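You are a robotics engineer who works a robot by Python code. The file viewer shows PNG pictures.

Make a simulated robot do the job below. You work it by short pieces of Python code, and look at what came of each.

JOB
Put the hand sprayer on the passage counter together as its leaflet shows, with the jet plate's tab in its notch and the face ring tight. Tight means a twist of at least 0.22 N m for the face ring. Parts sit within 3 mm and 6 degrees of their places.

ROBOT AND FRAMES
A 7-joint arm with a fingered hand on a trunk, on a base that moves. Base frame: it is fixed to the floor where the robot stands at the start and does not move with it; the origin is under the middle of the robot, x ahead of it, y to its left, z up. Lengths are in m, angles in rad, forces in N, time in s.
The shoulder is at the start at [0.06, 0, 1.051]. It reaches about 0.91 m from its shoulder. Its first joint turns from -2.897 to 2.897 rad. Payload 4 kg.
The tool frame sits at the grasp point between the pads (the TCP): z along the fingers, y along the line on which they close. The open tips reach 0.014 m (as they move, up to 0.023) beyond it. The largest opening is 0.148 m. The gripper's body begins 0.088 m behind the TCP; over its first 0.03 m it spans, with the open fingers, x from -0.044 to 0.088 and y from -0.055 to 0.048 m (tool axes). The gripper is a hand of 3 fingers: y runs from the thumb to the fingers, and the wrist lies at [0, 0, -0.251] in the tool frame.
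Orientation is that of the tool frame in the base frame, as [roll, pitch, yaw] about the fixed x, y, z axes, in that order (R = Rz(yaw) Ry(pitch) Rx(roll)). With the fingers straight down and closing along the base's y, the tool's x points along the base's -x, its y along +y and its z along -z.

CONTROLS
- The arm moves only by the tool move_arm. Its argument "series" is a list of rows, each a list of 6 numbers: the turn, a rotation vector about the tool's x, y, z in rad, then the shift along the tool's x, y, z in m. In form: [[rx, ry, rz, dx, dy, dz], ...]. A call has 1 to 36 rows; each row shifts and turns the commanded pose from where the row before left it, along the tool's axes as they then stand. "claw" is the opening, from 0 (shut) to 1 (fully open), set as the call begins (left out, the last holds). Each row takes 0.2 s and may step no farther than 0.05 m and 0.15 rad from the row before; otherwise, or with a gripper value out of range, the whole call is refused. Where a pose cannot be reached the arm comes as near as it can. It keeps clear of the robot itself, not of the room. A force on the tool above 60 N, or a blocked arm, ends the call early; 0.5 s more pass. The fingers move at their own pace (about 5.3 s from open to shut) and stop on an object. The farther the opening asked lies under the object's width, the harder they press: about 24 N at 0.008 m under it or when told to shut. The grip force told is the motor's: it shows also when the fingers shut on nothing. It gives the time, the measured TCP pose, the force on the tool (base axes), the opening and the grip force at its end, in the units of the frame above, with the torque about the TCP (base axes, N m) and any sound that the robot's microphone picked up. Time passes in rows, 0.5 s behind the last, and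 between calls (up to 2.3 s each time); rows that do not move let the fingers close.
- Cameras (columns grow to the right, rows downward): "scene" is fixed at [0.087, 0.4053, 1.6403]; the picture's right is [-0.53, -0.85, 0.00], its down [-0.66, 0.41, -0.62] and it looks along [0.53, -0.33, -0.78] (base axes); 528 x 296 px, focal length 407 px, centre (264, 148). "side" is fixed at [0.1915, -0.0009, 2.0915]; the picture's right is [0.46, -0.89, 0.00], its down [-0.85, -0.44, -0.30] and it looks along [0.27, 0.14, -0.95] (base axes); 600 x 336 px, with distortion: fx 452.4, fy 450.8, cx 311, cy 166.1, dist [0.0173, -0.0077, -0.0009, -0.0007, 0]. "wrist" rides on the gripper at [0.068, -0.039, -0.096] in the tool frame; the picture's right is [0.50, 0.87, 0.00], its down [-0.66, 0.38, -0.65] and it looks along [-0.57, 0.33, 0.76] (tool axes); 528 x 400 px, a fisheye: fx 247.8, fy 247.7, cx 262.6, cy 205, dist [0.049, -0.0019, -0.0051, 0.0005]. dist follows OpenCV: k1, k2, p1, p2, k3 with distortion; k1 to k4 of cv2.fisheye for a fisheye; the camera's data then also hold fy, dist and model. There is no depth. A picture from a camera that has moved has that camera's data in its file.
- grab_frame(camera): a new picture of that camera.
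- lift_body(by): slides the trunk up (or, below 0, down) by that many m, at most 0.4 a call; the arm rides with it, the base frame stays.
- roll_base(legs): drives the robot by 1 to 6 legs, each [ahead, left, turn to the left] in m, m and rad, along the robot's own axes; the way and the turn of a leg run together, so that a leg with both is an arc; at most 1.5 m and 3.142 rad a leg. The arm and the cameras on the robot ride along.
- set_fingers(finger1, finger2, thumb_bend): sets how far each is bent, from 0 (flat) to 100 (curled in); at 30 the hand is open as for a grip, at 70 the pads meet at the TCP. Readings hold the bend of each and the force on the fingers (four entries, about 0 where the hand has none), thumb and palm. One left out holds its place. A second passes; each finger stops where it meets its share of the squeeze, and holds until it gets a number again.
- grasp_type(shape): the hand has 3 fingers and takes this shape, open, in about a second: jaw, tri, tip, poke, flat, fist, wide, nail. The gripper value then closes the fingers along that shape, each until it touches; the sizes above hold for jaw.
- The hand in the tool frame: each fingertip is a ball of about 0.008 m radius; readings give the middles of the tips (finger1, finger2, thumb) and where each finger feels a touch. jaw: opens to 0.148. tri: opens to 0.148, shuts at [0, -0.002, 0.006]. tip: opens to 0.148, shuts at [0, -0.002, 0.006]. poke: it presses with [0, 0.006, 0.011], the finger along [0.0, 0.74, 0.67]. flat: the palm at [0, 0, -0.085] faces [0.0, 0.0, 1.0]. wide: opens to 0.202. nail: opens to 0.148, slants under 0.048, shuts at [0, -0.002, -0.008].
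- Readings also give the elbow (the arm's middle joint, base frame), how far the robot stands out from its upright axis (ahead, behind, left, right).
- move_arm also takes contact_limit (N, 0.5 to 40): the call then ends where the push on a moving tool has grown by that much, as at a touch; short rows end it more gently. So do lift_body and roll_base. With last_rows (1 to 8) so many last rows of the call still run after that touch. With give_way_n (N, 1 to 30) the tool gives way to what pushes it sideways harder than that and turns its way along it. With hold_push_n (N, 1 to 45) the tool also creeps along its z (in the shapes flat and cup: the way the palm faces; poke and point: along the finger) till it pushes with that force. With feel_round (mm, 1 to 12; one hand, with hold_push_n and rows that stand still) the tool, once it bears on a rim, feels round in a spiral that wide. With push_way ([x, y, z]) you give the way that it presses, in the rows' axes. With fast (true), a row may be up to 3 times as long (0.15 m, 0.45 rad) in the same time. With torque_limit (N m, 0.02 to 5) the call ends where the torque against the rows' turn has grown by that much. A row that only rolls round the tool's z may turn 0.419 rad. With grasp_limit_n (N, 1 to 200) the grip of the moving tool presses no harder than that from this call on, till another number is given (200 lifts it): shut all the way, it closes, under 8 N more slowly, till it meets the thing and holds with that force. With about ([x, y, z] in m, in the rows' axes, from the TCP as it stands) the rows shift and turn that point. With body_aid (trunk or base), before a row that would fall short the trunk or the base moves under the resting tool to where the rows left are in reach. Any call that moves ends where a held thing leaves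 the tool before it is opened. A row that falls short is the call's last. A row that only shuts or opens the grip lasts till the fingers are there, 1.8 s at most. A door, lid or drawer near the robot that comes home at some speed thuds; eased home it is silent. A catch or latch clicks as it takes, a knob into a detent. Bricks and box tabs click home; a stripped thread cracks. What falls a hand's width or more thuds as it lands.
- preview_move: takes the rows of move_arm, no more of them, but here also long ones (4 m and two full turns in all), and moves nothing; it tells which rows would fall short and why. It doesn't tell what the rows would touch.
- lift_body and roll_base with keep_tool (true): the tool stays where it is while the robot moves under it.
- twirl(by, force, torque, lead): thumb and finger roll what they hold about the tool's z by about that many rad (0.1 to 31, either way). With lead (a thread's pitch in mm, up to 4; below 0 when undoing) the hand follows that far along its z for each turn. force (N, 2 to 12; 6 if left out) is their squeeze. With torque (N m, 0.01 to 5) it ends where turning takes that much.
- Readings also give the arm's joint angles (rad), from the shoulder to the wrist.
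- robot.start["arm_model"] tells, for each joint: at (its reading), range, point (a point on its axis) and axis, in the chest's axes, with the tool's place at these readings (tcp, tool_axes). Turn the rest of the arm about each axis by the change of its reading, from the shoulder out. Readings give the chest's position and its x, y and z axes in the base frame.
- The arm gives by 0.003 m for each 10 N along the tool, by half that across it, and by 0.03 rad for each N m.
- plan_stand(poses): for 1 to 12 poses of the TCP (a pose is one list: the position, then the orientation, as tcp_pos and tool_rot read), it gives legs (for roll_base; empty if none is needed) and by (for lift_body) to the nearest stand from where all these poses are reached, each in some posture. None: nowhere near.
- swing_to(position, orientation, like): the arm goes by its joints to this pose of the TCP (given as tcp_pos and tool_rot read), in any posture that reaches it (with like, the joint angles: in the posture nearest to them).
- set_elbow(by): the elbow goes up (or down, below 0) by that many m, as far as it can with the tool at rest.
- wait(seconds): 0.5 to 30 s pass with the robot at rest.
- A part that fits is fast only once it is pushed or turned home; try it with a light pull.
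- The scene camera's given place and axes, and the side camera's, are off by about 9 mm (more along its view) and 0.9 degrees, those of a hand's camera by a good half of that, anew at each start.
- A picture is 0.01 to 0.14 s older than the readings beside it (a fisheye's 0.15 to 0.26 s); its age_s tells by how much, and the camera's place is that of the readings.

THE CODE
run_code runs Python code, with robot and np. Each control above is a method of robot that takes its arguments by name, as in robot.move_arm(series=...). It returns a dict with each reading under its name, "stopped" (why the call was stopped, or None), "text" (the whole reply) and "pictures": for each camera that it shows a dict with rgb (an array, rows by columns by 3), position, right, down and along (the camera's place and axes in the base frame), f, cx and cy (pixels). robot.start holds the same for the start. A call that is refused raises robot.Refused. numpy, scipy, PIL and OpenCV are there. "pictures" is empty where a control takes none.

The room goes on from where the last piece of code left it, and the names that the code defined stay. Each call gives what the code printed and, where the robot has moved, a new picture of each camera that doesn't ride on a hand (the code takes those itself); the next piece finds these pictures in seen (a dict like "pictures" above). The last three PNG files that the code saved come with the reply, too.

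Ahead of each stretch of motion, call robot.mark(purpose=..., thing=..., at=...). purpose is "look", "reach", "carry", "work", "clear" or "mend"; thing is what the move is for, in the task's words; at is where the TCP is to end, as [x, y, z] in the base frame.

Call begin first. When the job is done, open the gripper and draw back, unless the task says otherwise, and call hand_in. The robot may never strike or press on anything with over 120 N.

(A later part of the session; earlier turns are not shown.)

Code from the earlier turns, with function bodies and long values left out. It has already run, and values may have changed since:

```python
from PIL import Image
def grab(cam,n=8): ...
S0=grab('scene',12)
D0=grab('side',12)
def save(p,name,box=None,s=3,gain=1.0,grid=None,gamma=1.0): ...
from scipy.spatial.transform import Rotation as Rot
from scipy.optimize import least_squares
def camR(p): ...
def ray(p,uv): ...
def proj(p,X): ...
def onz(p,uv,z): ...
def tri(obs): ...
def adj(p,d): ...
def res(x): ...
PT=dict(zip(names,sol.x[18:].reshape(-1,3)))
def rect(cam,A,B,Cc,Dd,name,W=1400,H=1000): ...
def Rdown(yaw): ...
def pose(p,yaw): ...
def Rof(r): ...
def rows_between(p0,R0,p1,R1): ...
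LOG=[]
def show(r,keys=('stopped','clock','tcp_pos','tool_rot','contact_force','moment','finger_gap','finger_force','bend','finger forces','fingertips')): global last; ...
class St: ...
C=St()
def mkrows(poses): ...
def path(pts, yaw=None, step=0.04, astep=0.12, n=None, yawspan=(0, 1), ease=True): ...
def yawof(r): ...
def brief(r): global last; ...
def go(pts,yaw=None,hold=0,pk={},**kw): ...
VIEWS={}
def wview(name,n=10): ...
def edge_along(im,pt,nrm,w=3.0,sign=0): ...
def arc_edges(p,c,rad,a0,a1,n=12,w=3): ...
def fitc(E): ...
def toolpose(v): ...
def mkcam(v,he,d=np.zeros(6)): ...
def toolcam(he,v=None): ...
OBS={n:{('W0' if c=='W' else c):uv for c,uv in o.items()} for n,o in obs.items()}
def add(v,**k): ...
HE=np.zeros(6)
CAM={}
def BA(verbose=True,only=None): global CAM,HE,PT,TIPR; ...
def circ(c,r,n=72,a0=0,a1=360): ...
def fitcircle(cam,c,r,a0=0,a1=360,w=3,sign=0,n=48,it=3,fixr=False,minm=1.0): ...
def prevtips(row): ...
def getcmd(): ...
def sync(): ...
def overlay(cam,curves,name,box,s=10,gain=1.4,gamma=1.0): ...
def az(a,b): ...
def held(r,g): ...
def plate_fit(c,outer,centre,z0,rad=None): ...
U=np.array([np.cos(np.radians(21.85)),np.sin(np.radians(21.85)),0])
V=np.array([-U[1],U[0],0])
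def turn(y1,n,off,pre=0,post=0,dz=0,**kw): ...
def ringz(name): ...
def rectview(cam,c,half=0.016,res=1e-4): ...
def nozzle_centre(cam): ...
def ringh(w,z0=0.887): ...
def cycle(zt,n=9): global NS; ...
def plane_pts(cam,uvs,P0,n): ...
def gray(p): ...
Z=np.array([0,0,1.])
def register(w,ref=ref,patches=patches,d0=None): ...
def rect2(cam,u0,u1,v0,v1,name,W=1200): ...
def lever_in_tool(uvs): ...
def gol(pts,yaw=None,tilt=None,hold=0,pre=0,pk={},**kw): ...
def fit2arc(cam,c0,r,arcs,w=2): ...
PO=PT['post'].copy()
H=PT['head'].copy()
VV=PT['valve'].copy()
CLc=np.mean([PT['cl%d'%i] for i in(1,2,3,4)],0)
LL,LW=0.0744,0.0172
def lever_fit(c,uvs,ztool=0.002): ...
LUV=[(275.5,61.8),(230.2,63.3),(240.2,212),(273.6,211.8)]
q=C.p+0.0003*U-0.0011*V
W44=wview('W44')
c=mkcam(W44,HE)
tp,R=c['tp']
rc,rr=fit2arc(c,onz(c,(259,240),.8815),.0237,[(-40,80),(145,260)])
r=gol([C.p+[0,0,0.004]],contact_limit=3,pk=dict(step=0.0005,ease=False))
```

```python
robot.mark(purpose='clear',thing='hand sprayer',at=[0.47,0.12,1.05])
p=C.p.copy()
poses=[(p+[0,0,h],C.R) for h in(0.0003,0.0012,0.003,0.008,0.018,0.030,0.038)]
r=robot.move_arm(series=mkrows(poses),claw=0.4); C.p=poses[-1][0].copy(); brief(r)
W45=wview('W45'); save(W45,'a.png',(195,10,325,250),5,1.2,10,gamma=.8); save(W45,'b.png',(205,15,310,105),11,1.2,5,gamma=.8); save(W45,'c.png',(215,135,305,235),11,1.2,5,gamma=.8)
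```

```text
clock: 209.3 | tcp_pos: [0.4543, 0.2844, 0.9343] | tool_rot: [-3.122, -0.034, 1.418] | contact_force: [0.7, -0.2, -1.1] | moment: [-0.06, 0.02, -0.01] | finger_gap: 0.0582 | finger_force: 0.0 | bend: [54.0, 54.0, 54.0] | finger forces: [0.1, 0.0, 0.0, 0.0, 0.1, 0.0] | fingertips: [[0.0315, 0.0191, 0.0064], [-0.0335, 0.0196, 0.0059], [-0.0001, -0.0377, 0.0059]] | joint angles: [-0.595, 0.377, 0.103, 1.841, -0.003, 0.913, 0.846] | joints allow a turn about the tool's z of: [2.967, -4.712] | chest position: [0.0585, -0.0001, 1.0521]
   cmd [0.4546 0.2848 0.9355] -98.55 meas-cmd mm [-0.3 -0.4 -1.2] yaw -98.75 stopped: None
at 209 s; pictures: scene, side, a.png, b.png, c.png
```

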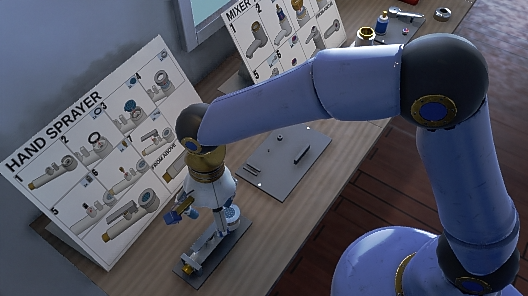

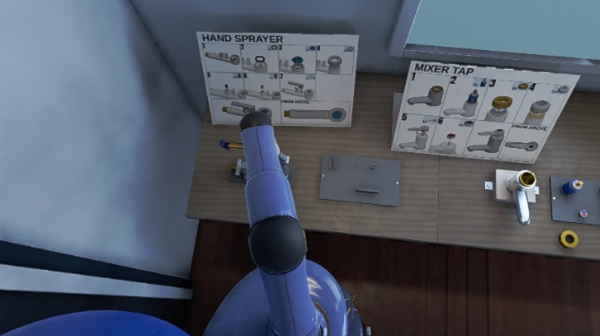

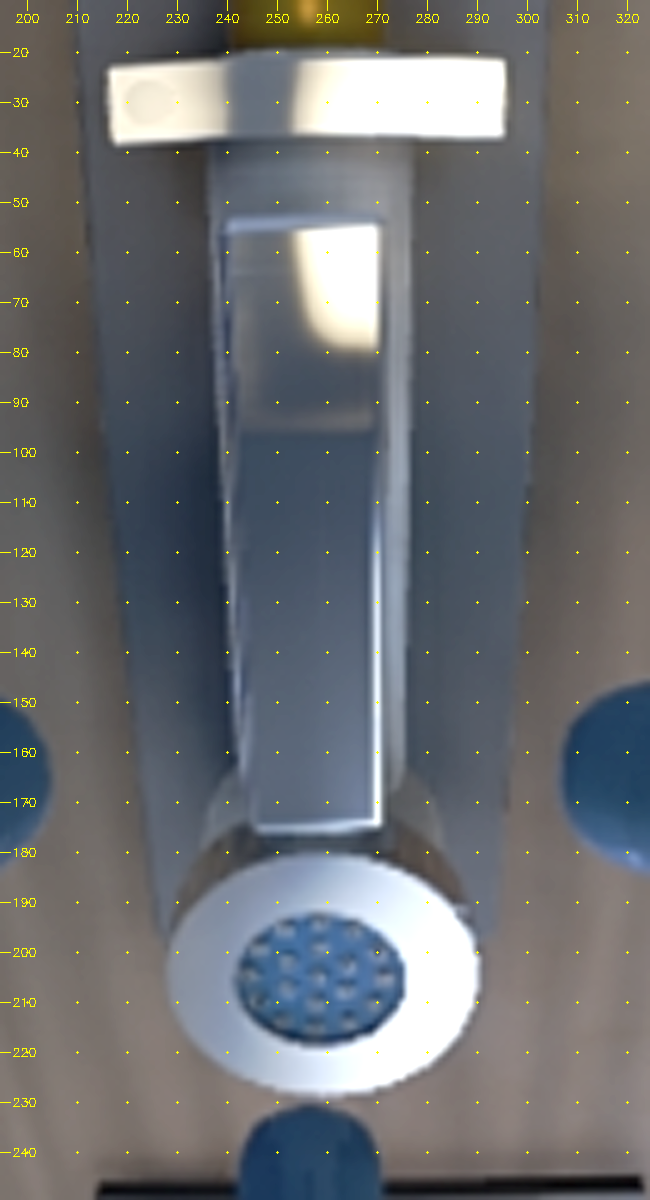

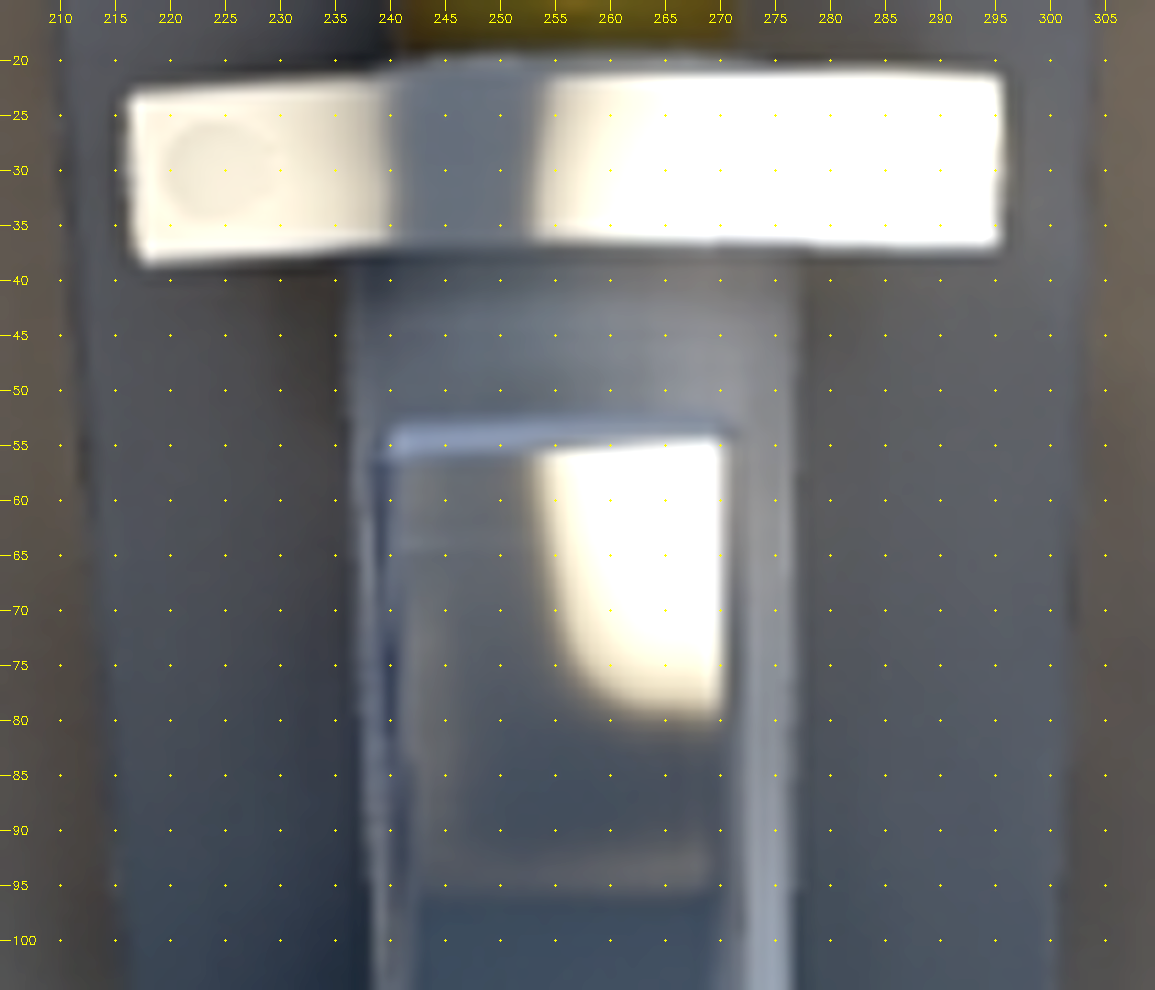

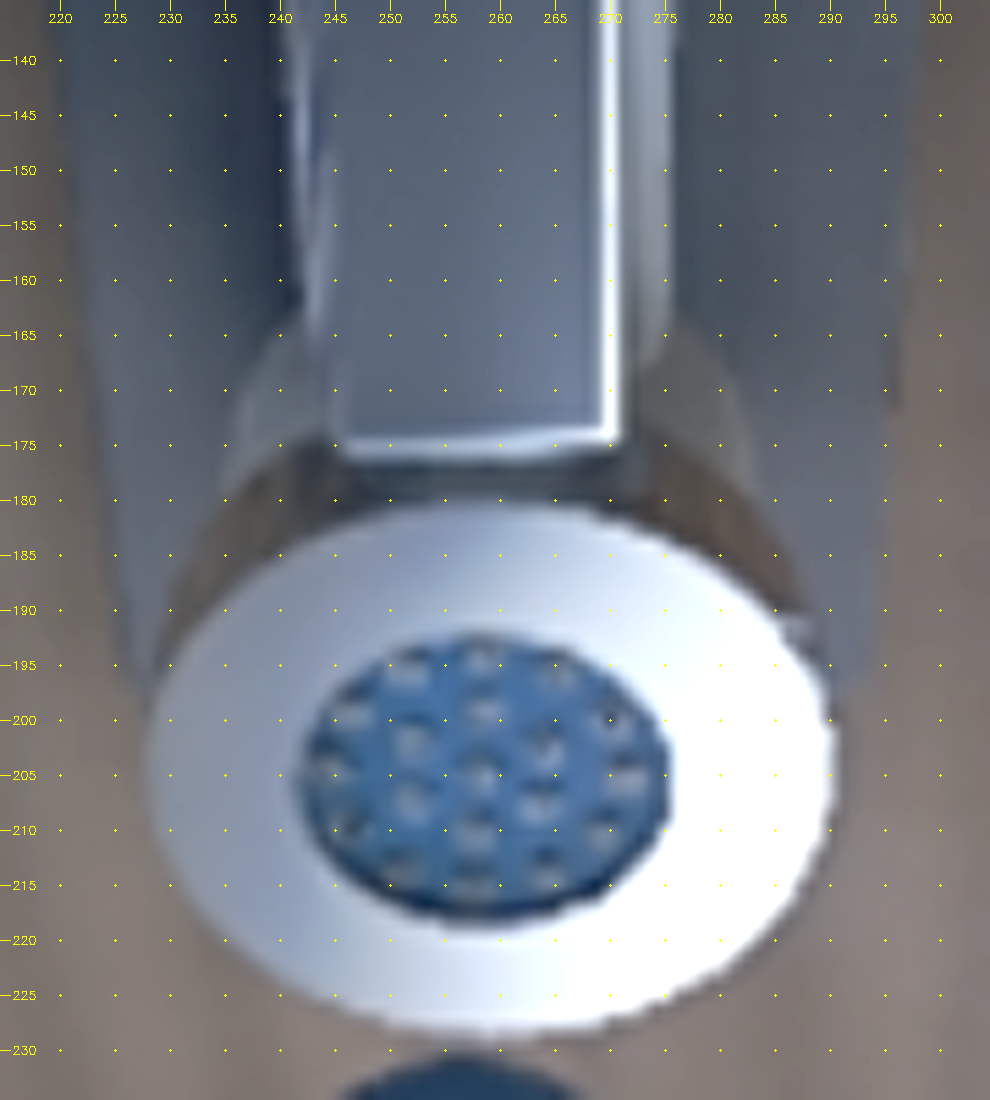

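```python
c=mkcam(W45,HE); rc,rr=fit2arc(c,onz(c,(259,205.5),.8815),.0237,[(0,170),(180,350)])
add('W45',cl1=(217.1,38.8),cl2=(295.4,37.4),cl3=(295.6,21.3),cl4=(216.2,23),ringtop=tuple(proj(c,rc)),
    L1=(272,53.3),L2=(238.4,54.8),L3=(244.5,176.6),L4=(271.3,175.7))
add('W44',L1=(275.2,60.3),L2=(230.5,62),L3=(240,212.2),L4=(273.6,212))
BA(verbose=False,only=['ringtop'])
PO=PT['post']
for n in('L1','L2','L3','L4','ringtop'): print(n,np.round([(PT[n]-PO)@U*1e3,(PT[n]-PO)@V*1e3,(PT[n]-PO)[2]*1e3],1))
r=gol([[0.4546,0.2848,1.02],[0.47,0.10,1.06]],tilt=0,claw=1.0,pk=dict(step=0.03))
S4=grab('scene',8); D4=grab('side',8); W46=wview('W46')
save(S4,'a.png',(165,190,265,292),11,1.2); save(D4,'b.png',(220,145,305,200),14,1.3)
Image.fromarray(np.vstack([np.hstack([S0['rgb'],S4['rgb']]),np.hstack([D0['rgb'][:,72:],D4['rgb'][:,72:]])])).save('c.png')
print([l for r_ in LOG for l in r_['text'].split('\n') if l.startswith('heard')])
```

```text
HE [ 0.004   0.002   0.0015 -0.0039 -0.002   0.0017] sd [0.0003 0.0003 0.0005 0.0012 0.0013 0.0012] tipr 0.008509350166547932 cost 190.79479327967329
jet [0.5105 0.0894 0.8353] [0.3 0.3 0.7] {'S': 0.3, 'D': 0.1, 'W0': 0.5, 'W1': 0.4, 'W2': 0.2, 'W3': 0.3, 'W7': 1.4, 'W11': 0.3}
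lfBR [0.7007 0.133  0.8228] [0.5 0.4 0.8] {'S': 0.8, 'D': 0.2, 'W0': 1.3, 'W1': 0.4, 'W2': 0.4, 'W3': 1.1, 'W11': 0.2, 'W17': 0.5, 'W19': 1.2, 'W26': 0.9}
mxBL [ 0.6894 -0.0053  0.8224] [0.5 0.5 0.8] {'S': 0.5, 'D': 0.7, 'W0': 0.9, 'W1': 0.2, 'W2': 0.7, 'W3': 1.0, 'W7': 0.8, 'W17': 1.7, 'W19': 0.4}
lev3 [ 0.5454 -0.0321  0.8494] [0.4 0.4 0.7] {'S': 0.3, 'D': 0.5, 'W0': 0.2, 'W2': 1.1, 'W3': 0.3, 'W7': 0.8, 'W22': 0.3, 'W30': 1.7, 'W39': 1.2}
ringtop [0.4712 0.2444 0.8813] [0.6 1.1 1.4] {'W43': 0.3, 'S': 0.4, 'W44': 0.0, 'W45': 1.0}
L1 [ 9.3 66.9 -3.6]
L2 [-9.4 66.3 -5.9]
L3 [ -9.4 -12.6  -1.5]
L4 [  9.2 -10.7   0.8]
ringtop [  0.2 -42.2  -6.8]
clock: 212.2 | tcp_pos: [0.4684, 0.1004, 1.0616] | tool_rot: [3.135, -0.003, 1.422] | contact_force: [0.2, 0.0, 0.4] | moment: [0.01, 0.01, -0.02] | finger_gap: 0.1473 | finger_force: 0.0 | bend: [30.0, 30.0, 30.0] | finger forces: [0.1, 0.0, 0.0, 0.0, 0.0, 0.0] | fingertips: [[0.0705, 0.041, 0.006], [-0.0703, 0.0412, 0.0063], [-0.0009, -0.0839, 0.0069]] | joint angles: [-0.332, 0.028, -0.056, 1.888, 0.0, 1.22, 0.428] | joints allow a turn about the tool's z of: [2.443, -3.316] | chest position: [0.0584, -0.0002, 1.0521]
   cmd [0.47 0.1  1.06] -98.55 meas-cmd mm [-1.6  0.4  1.6] yaw -98.53 stopped: None
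['heard: snap']
at 212 s; pictures: scene, side, a.png, b.png, c.png
```

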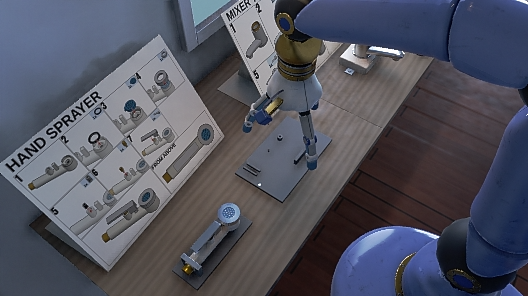

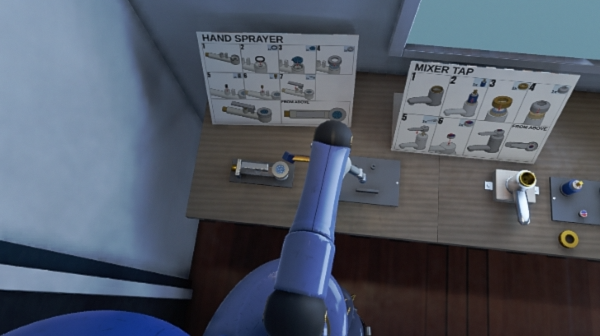

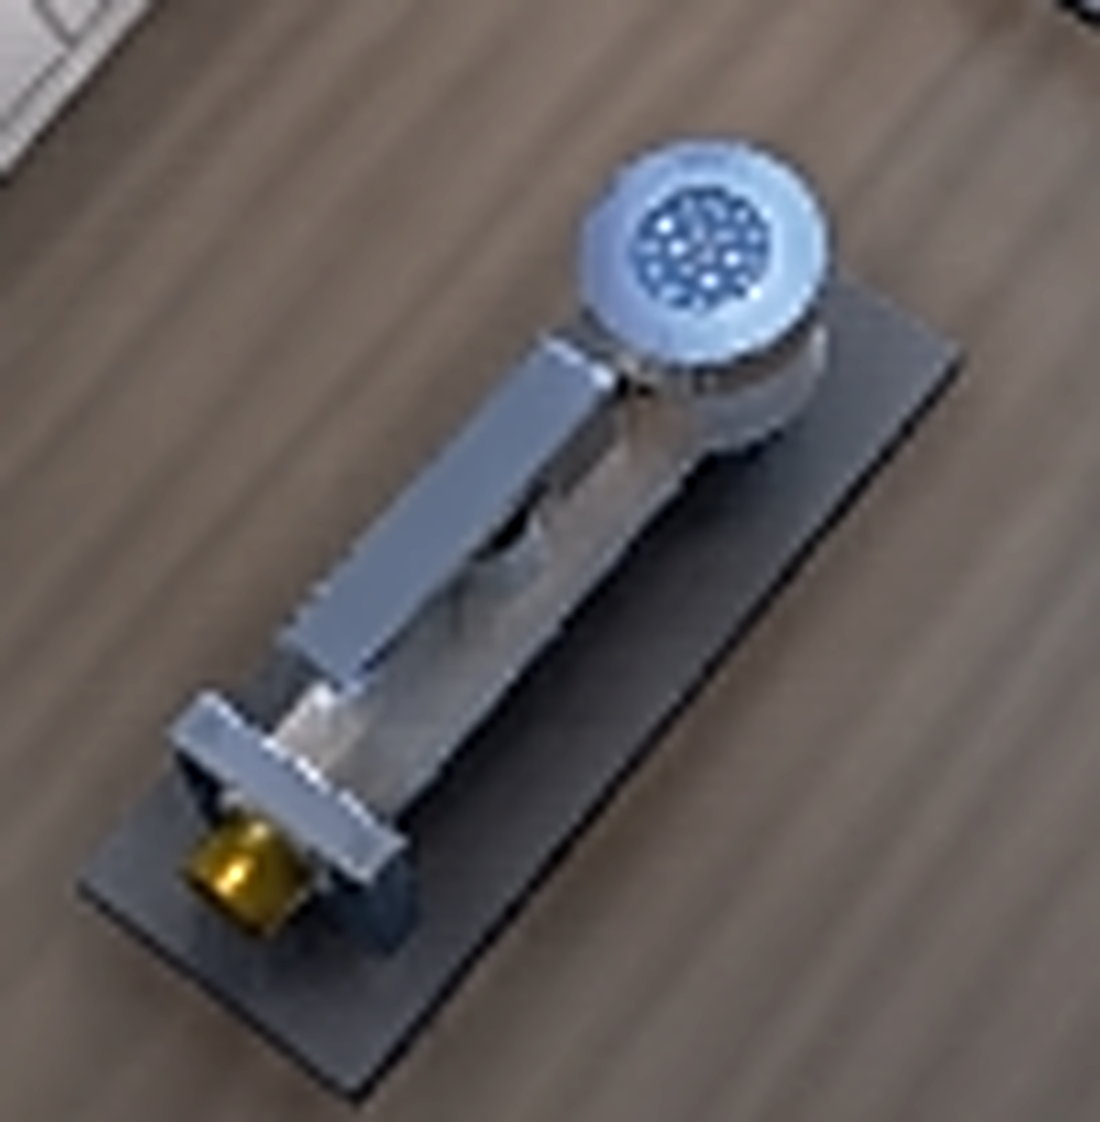

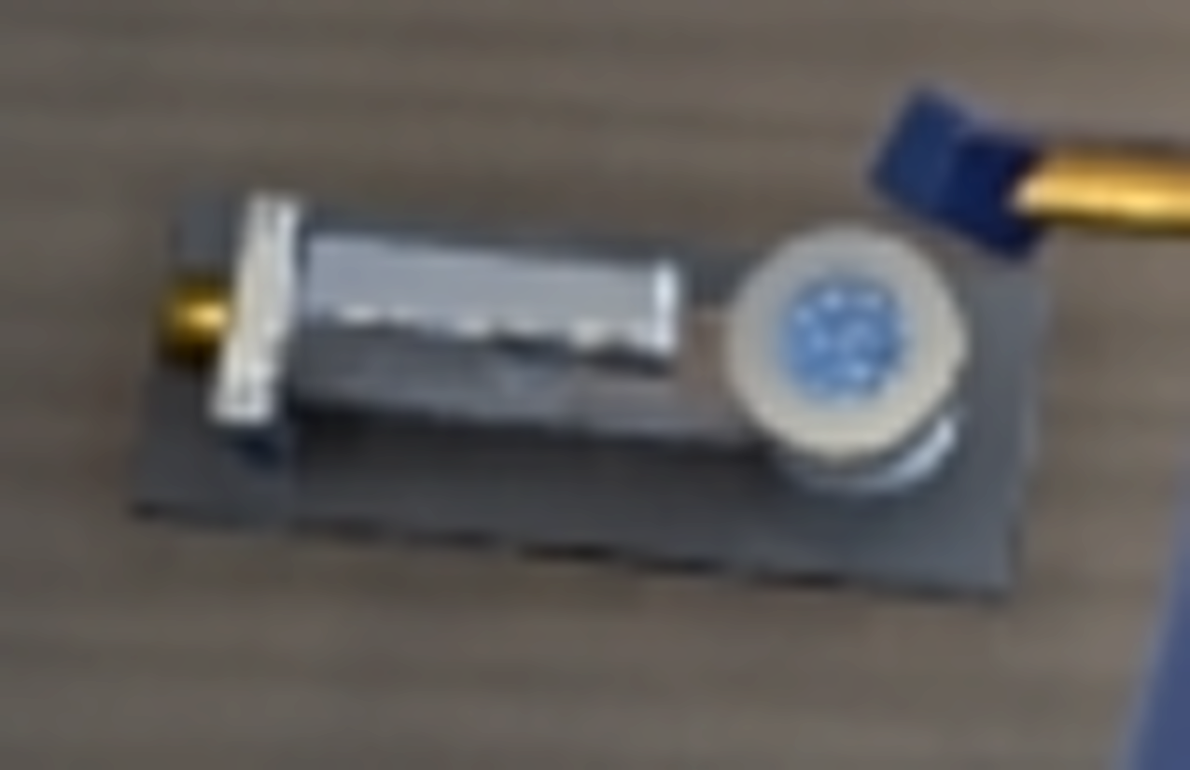

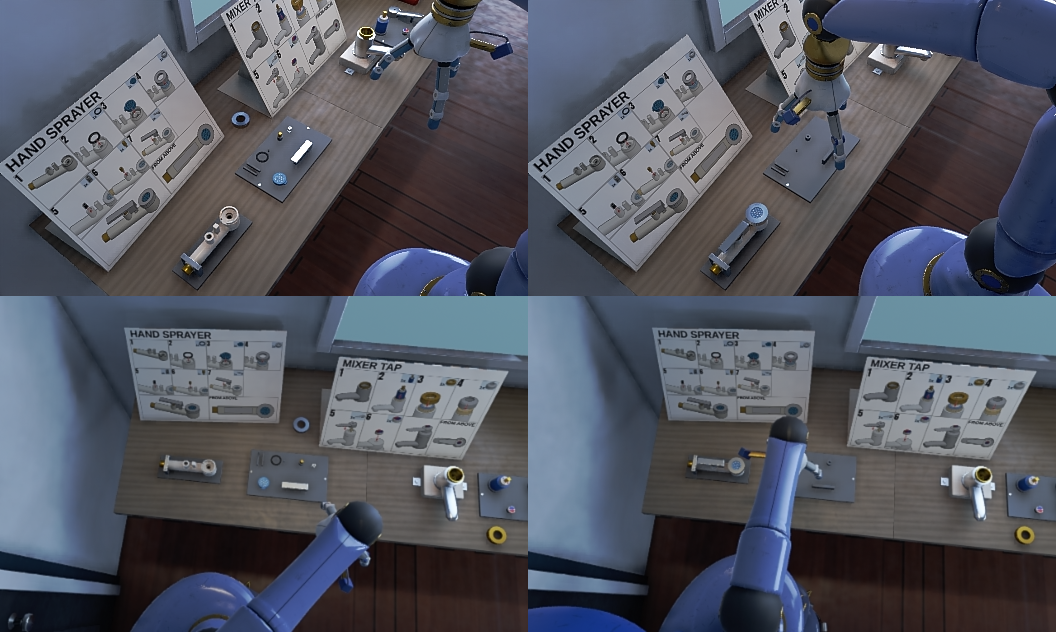

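```python
def s2p(x,y): return (165+x/11-.5,190+y/11-.5)
SL=dict(L1=s2p(277,637),L2=s2p(345,687),L3=s2p(617,379),L4=s2p(551,332))
def d2p(x,y): return (220+x/14-.5,145+y/14-.5)
DL=dict(L1=d2p(308,232),L2=d2p(300,318),L3=d2p(674,352),L4=d2p(680,264))
def resect(v,names):
    f=lambda x:np.r_[np.concatenate([(proj(mkcam(VIEWS[v],HE,x),PT[n])-OBS[n][v])/.4 for n in names]),x[:3]/.005,x[3:]/.001]
    s=least_squares(f,np.zeros(6),x_scale=1e-3); print(v,np.round(s.x*1e3,1),round(s.cost,1)); return mkcam(VIEWS[v],HE,s.x)
c44=resect('W44',['cl1','cl2','cl3','cl4','ringtop','tFL','tBL','bFR','bBR']); c45=resect('W45',['cl1','cl2','cl3','cl4','ringtop'])
for n in SL:
    X,e=tri([(CAM['S'],SL[n]),(CAM['D'],DL[n]),(c44,OBS[n]['W44']),(c45,OBS[n]['W45'])])
    s=least_squares(lambda X:np.r_[proj(CAM['S'],X)-SL[n],proj(CAM['D'],X)-DL[n],proj(c44,X)-OBS[n]['W44'],proj(c45,X)-OBS[n]['W45']],X,x_scale=1e-3); X=s.x
    print(n,np.round([(X-PO)@U*1e3,(X-PO)@V*1e3,(X-PO)[2]*1e3],1),np.round(s.fun,1))
box=np.array([PO+a*U+b*V+0.0055*Z for a in(-.0086,.0086) for b in np.linspace(-.0073,.0671,12)])
cs=dict(CAM['S']); cs['rgb']=S4['rgb']; overlay(cs,[box],'a.png',(175,200,245,270),s=14,gain=1.2)
overlay(c45,[box],'b.png',(205,40,310,235),s=6,gain=1.2)
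```

```text
W44 [-0.5 -0.3 -0.9  0.4  0.1 -0. ] 2.5
W45 [ 0.1  0.2 -2.8  0.1  0.  -0. ] 1.1
L1 [ 8.9 67.6  3.5] [-0.   0.1 -0.1  0.1  0.2  0.1 -0.2 -0.1]
L2 [-8.3 67.3  4.1] [ 0.5  0.1 -0.4 -0.3 -0.   0.3  0.1 -0.4]
L3 [-8.7 -8.   4. ] [ 0.6 -0.3 -0.2  0.   0.4  0.4 -0.4 -0.6]
L4 [ 9.  -7.8  4.1] [-0.2 -0.5  0.1  0.3 -0.1  0.1  0.  -0.3]
at 212 s; pictures: a.png, b.png
```

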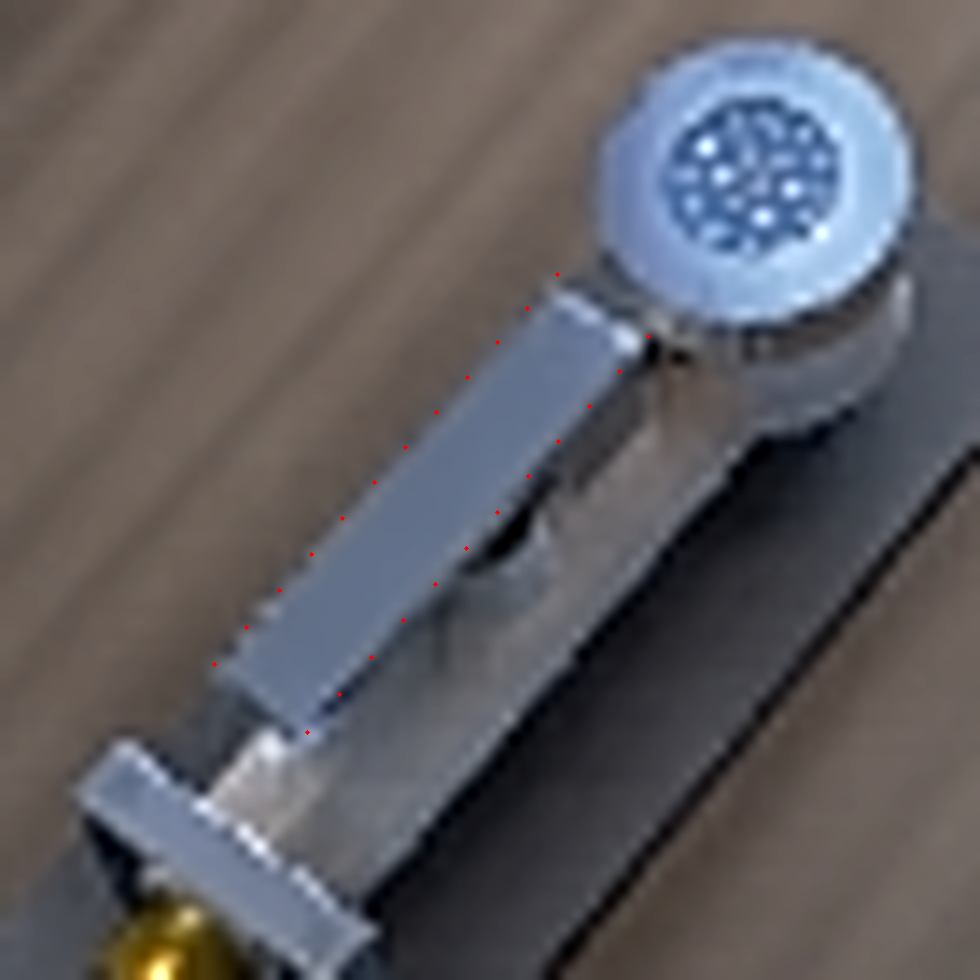

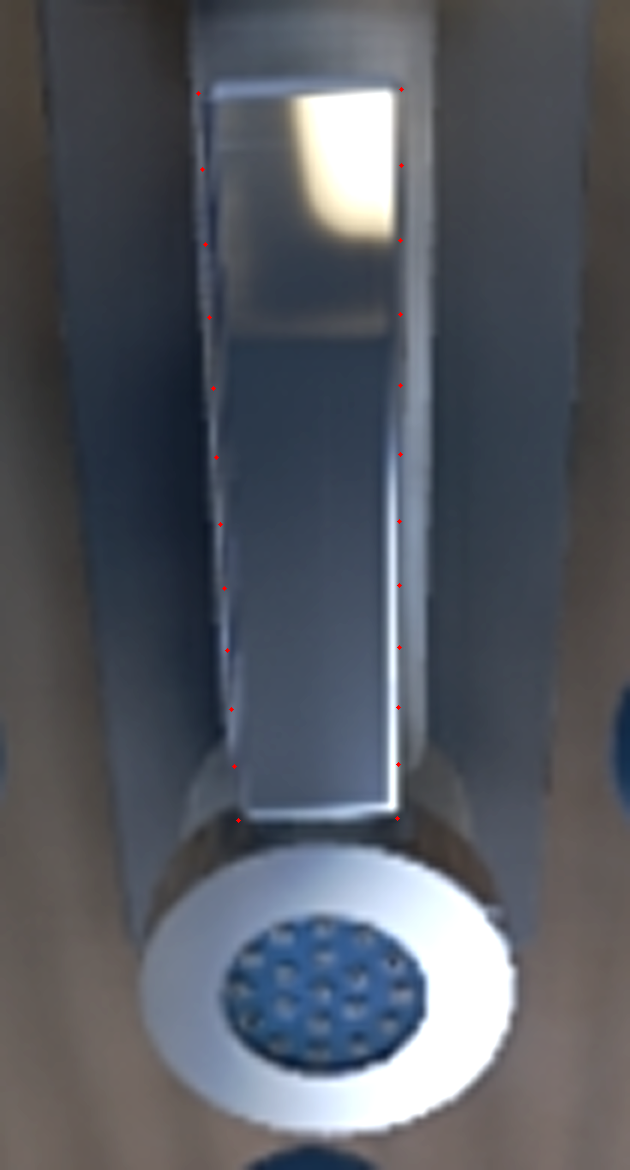

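Request:
hand_in()

```text
Handed in.
```

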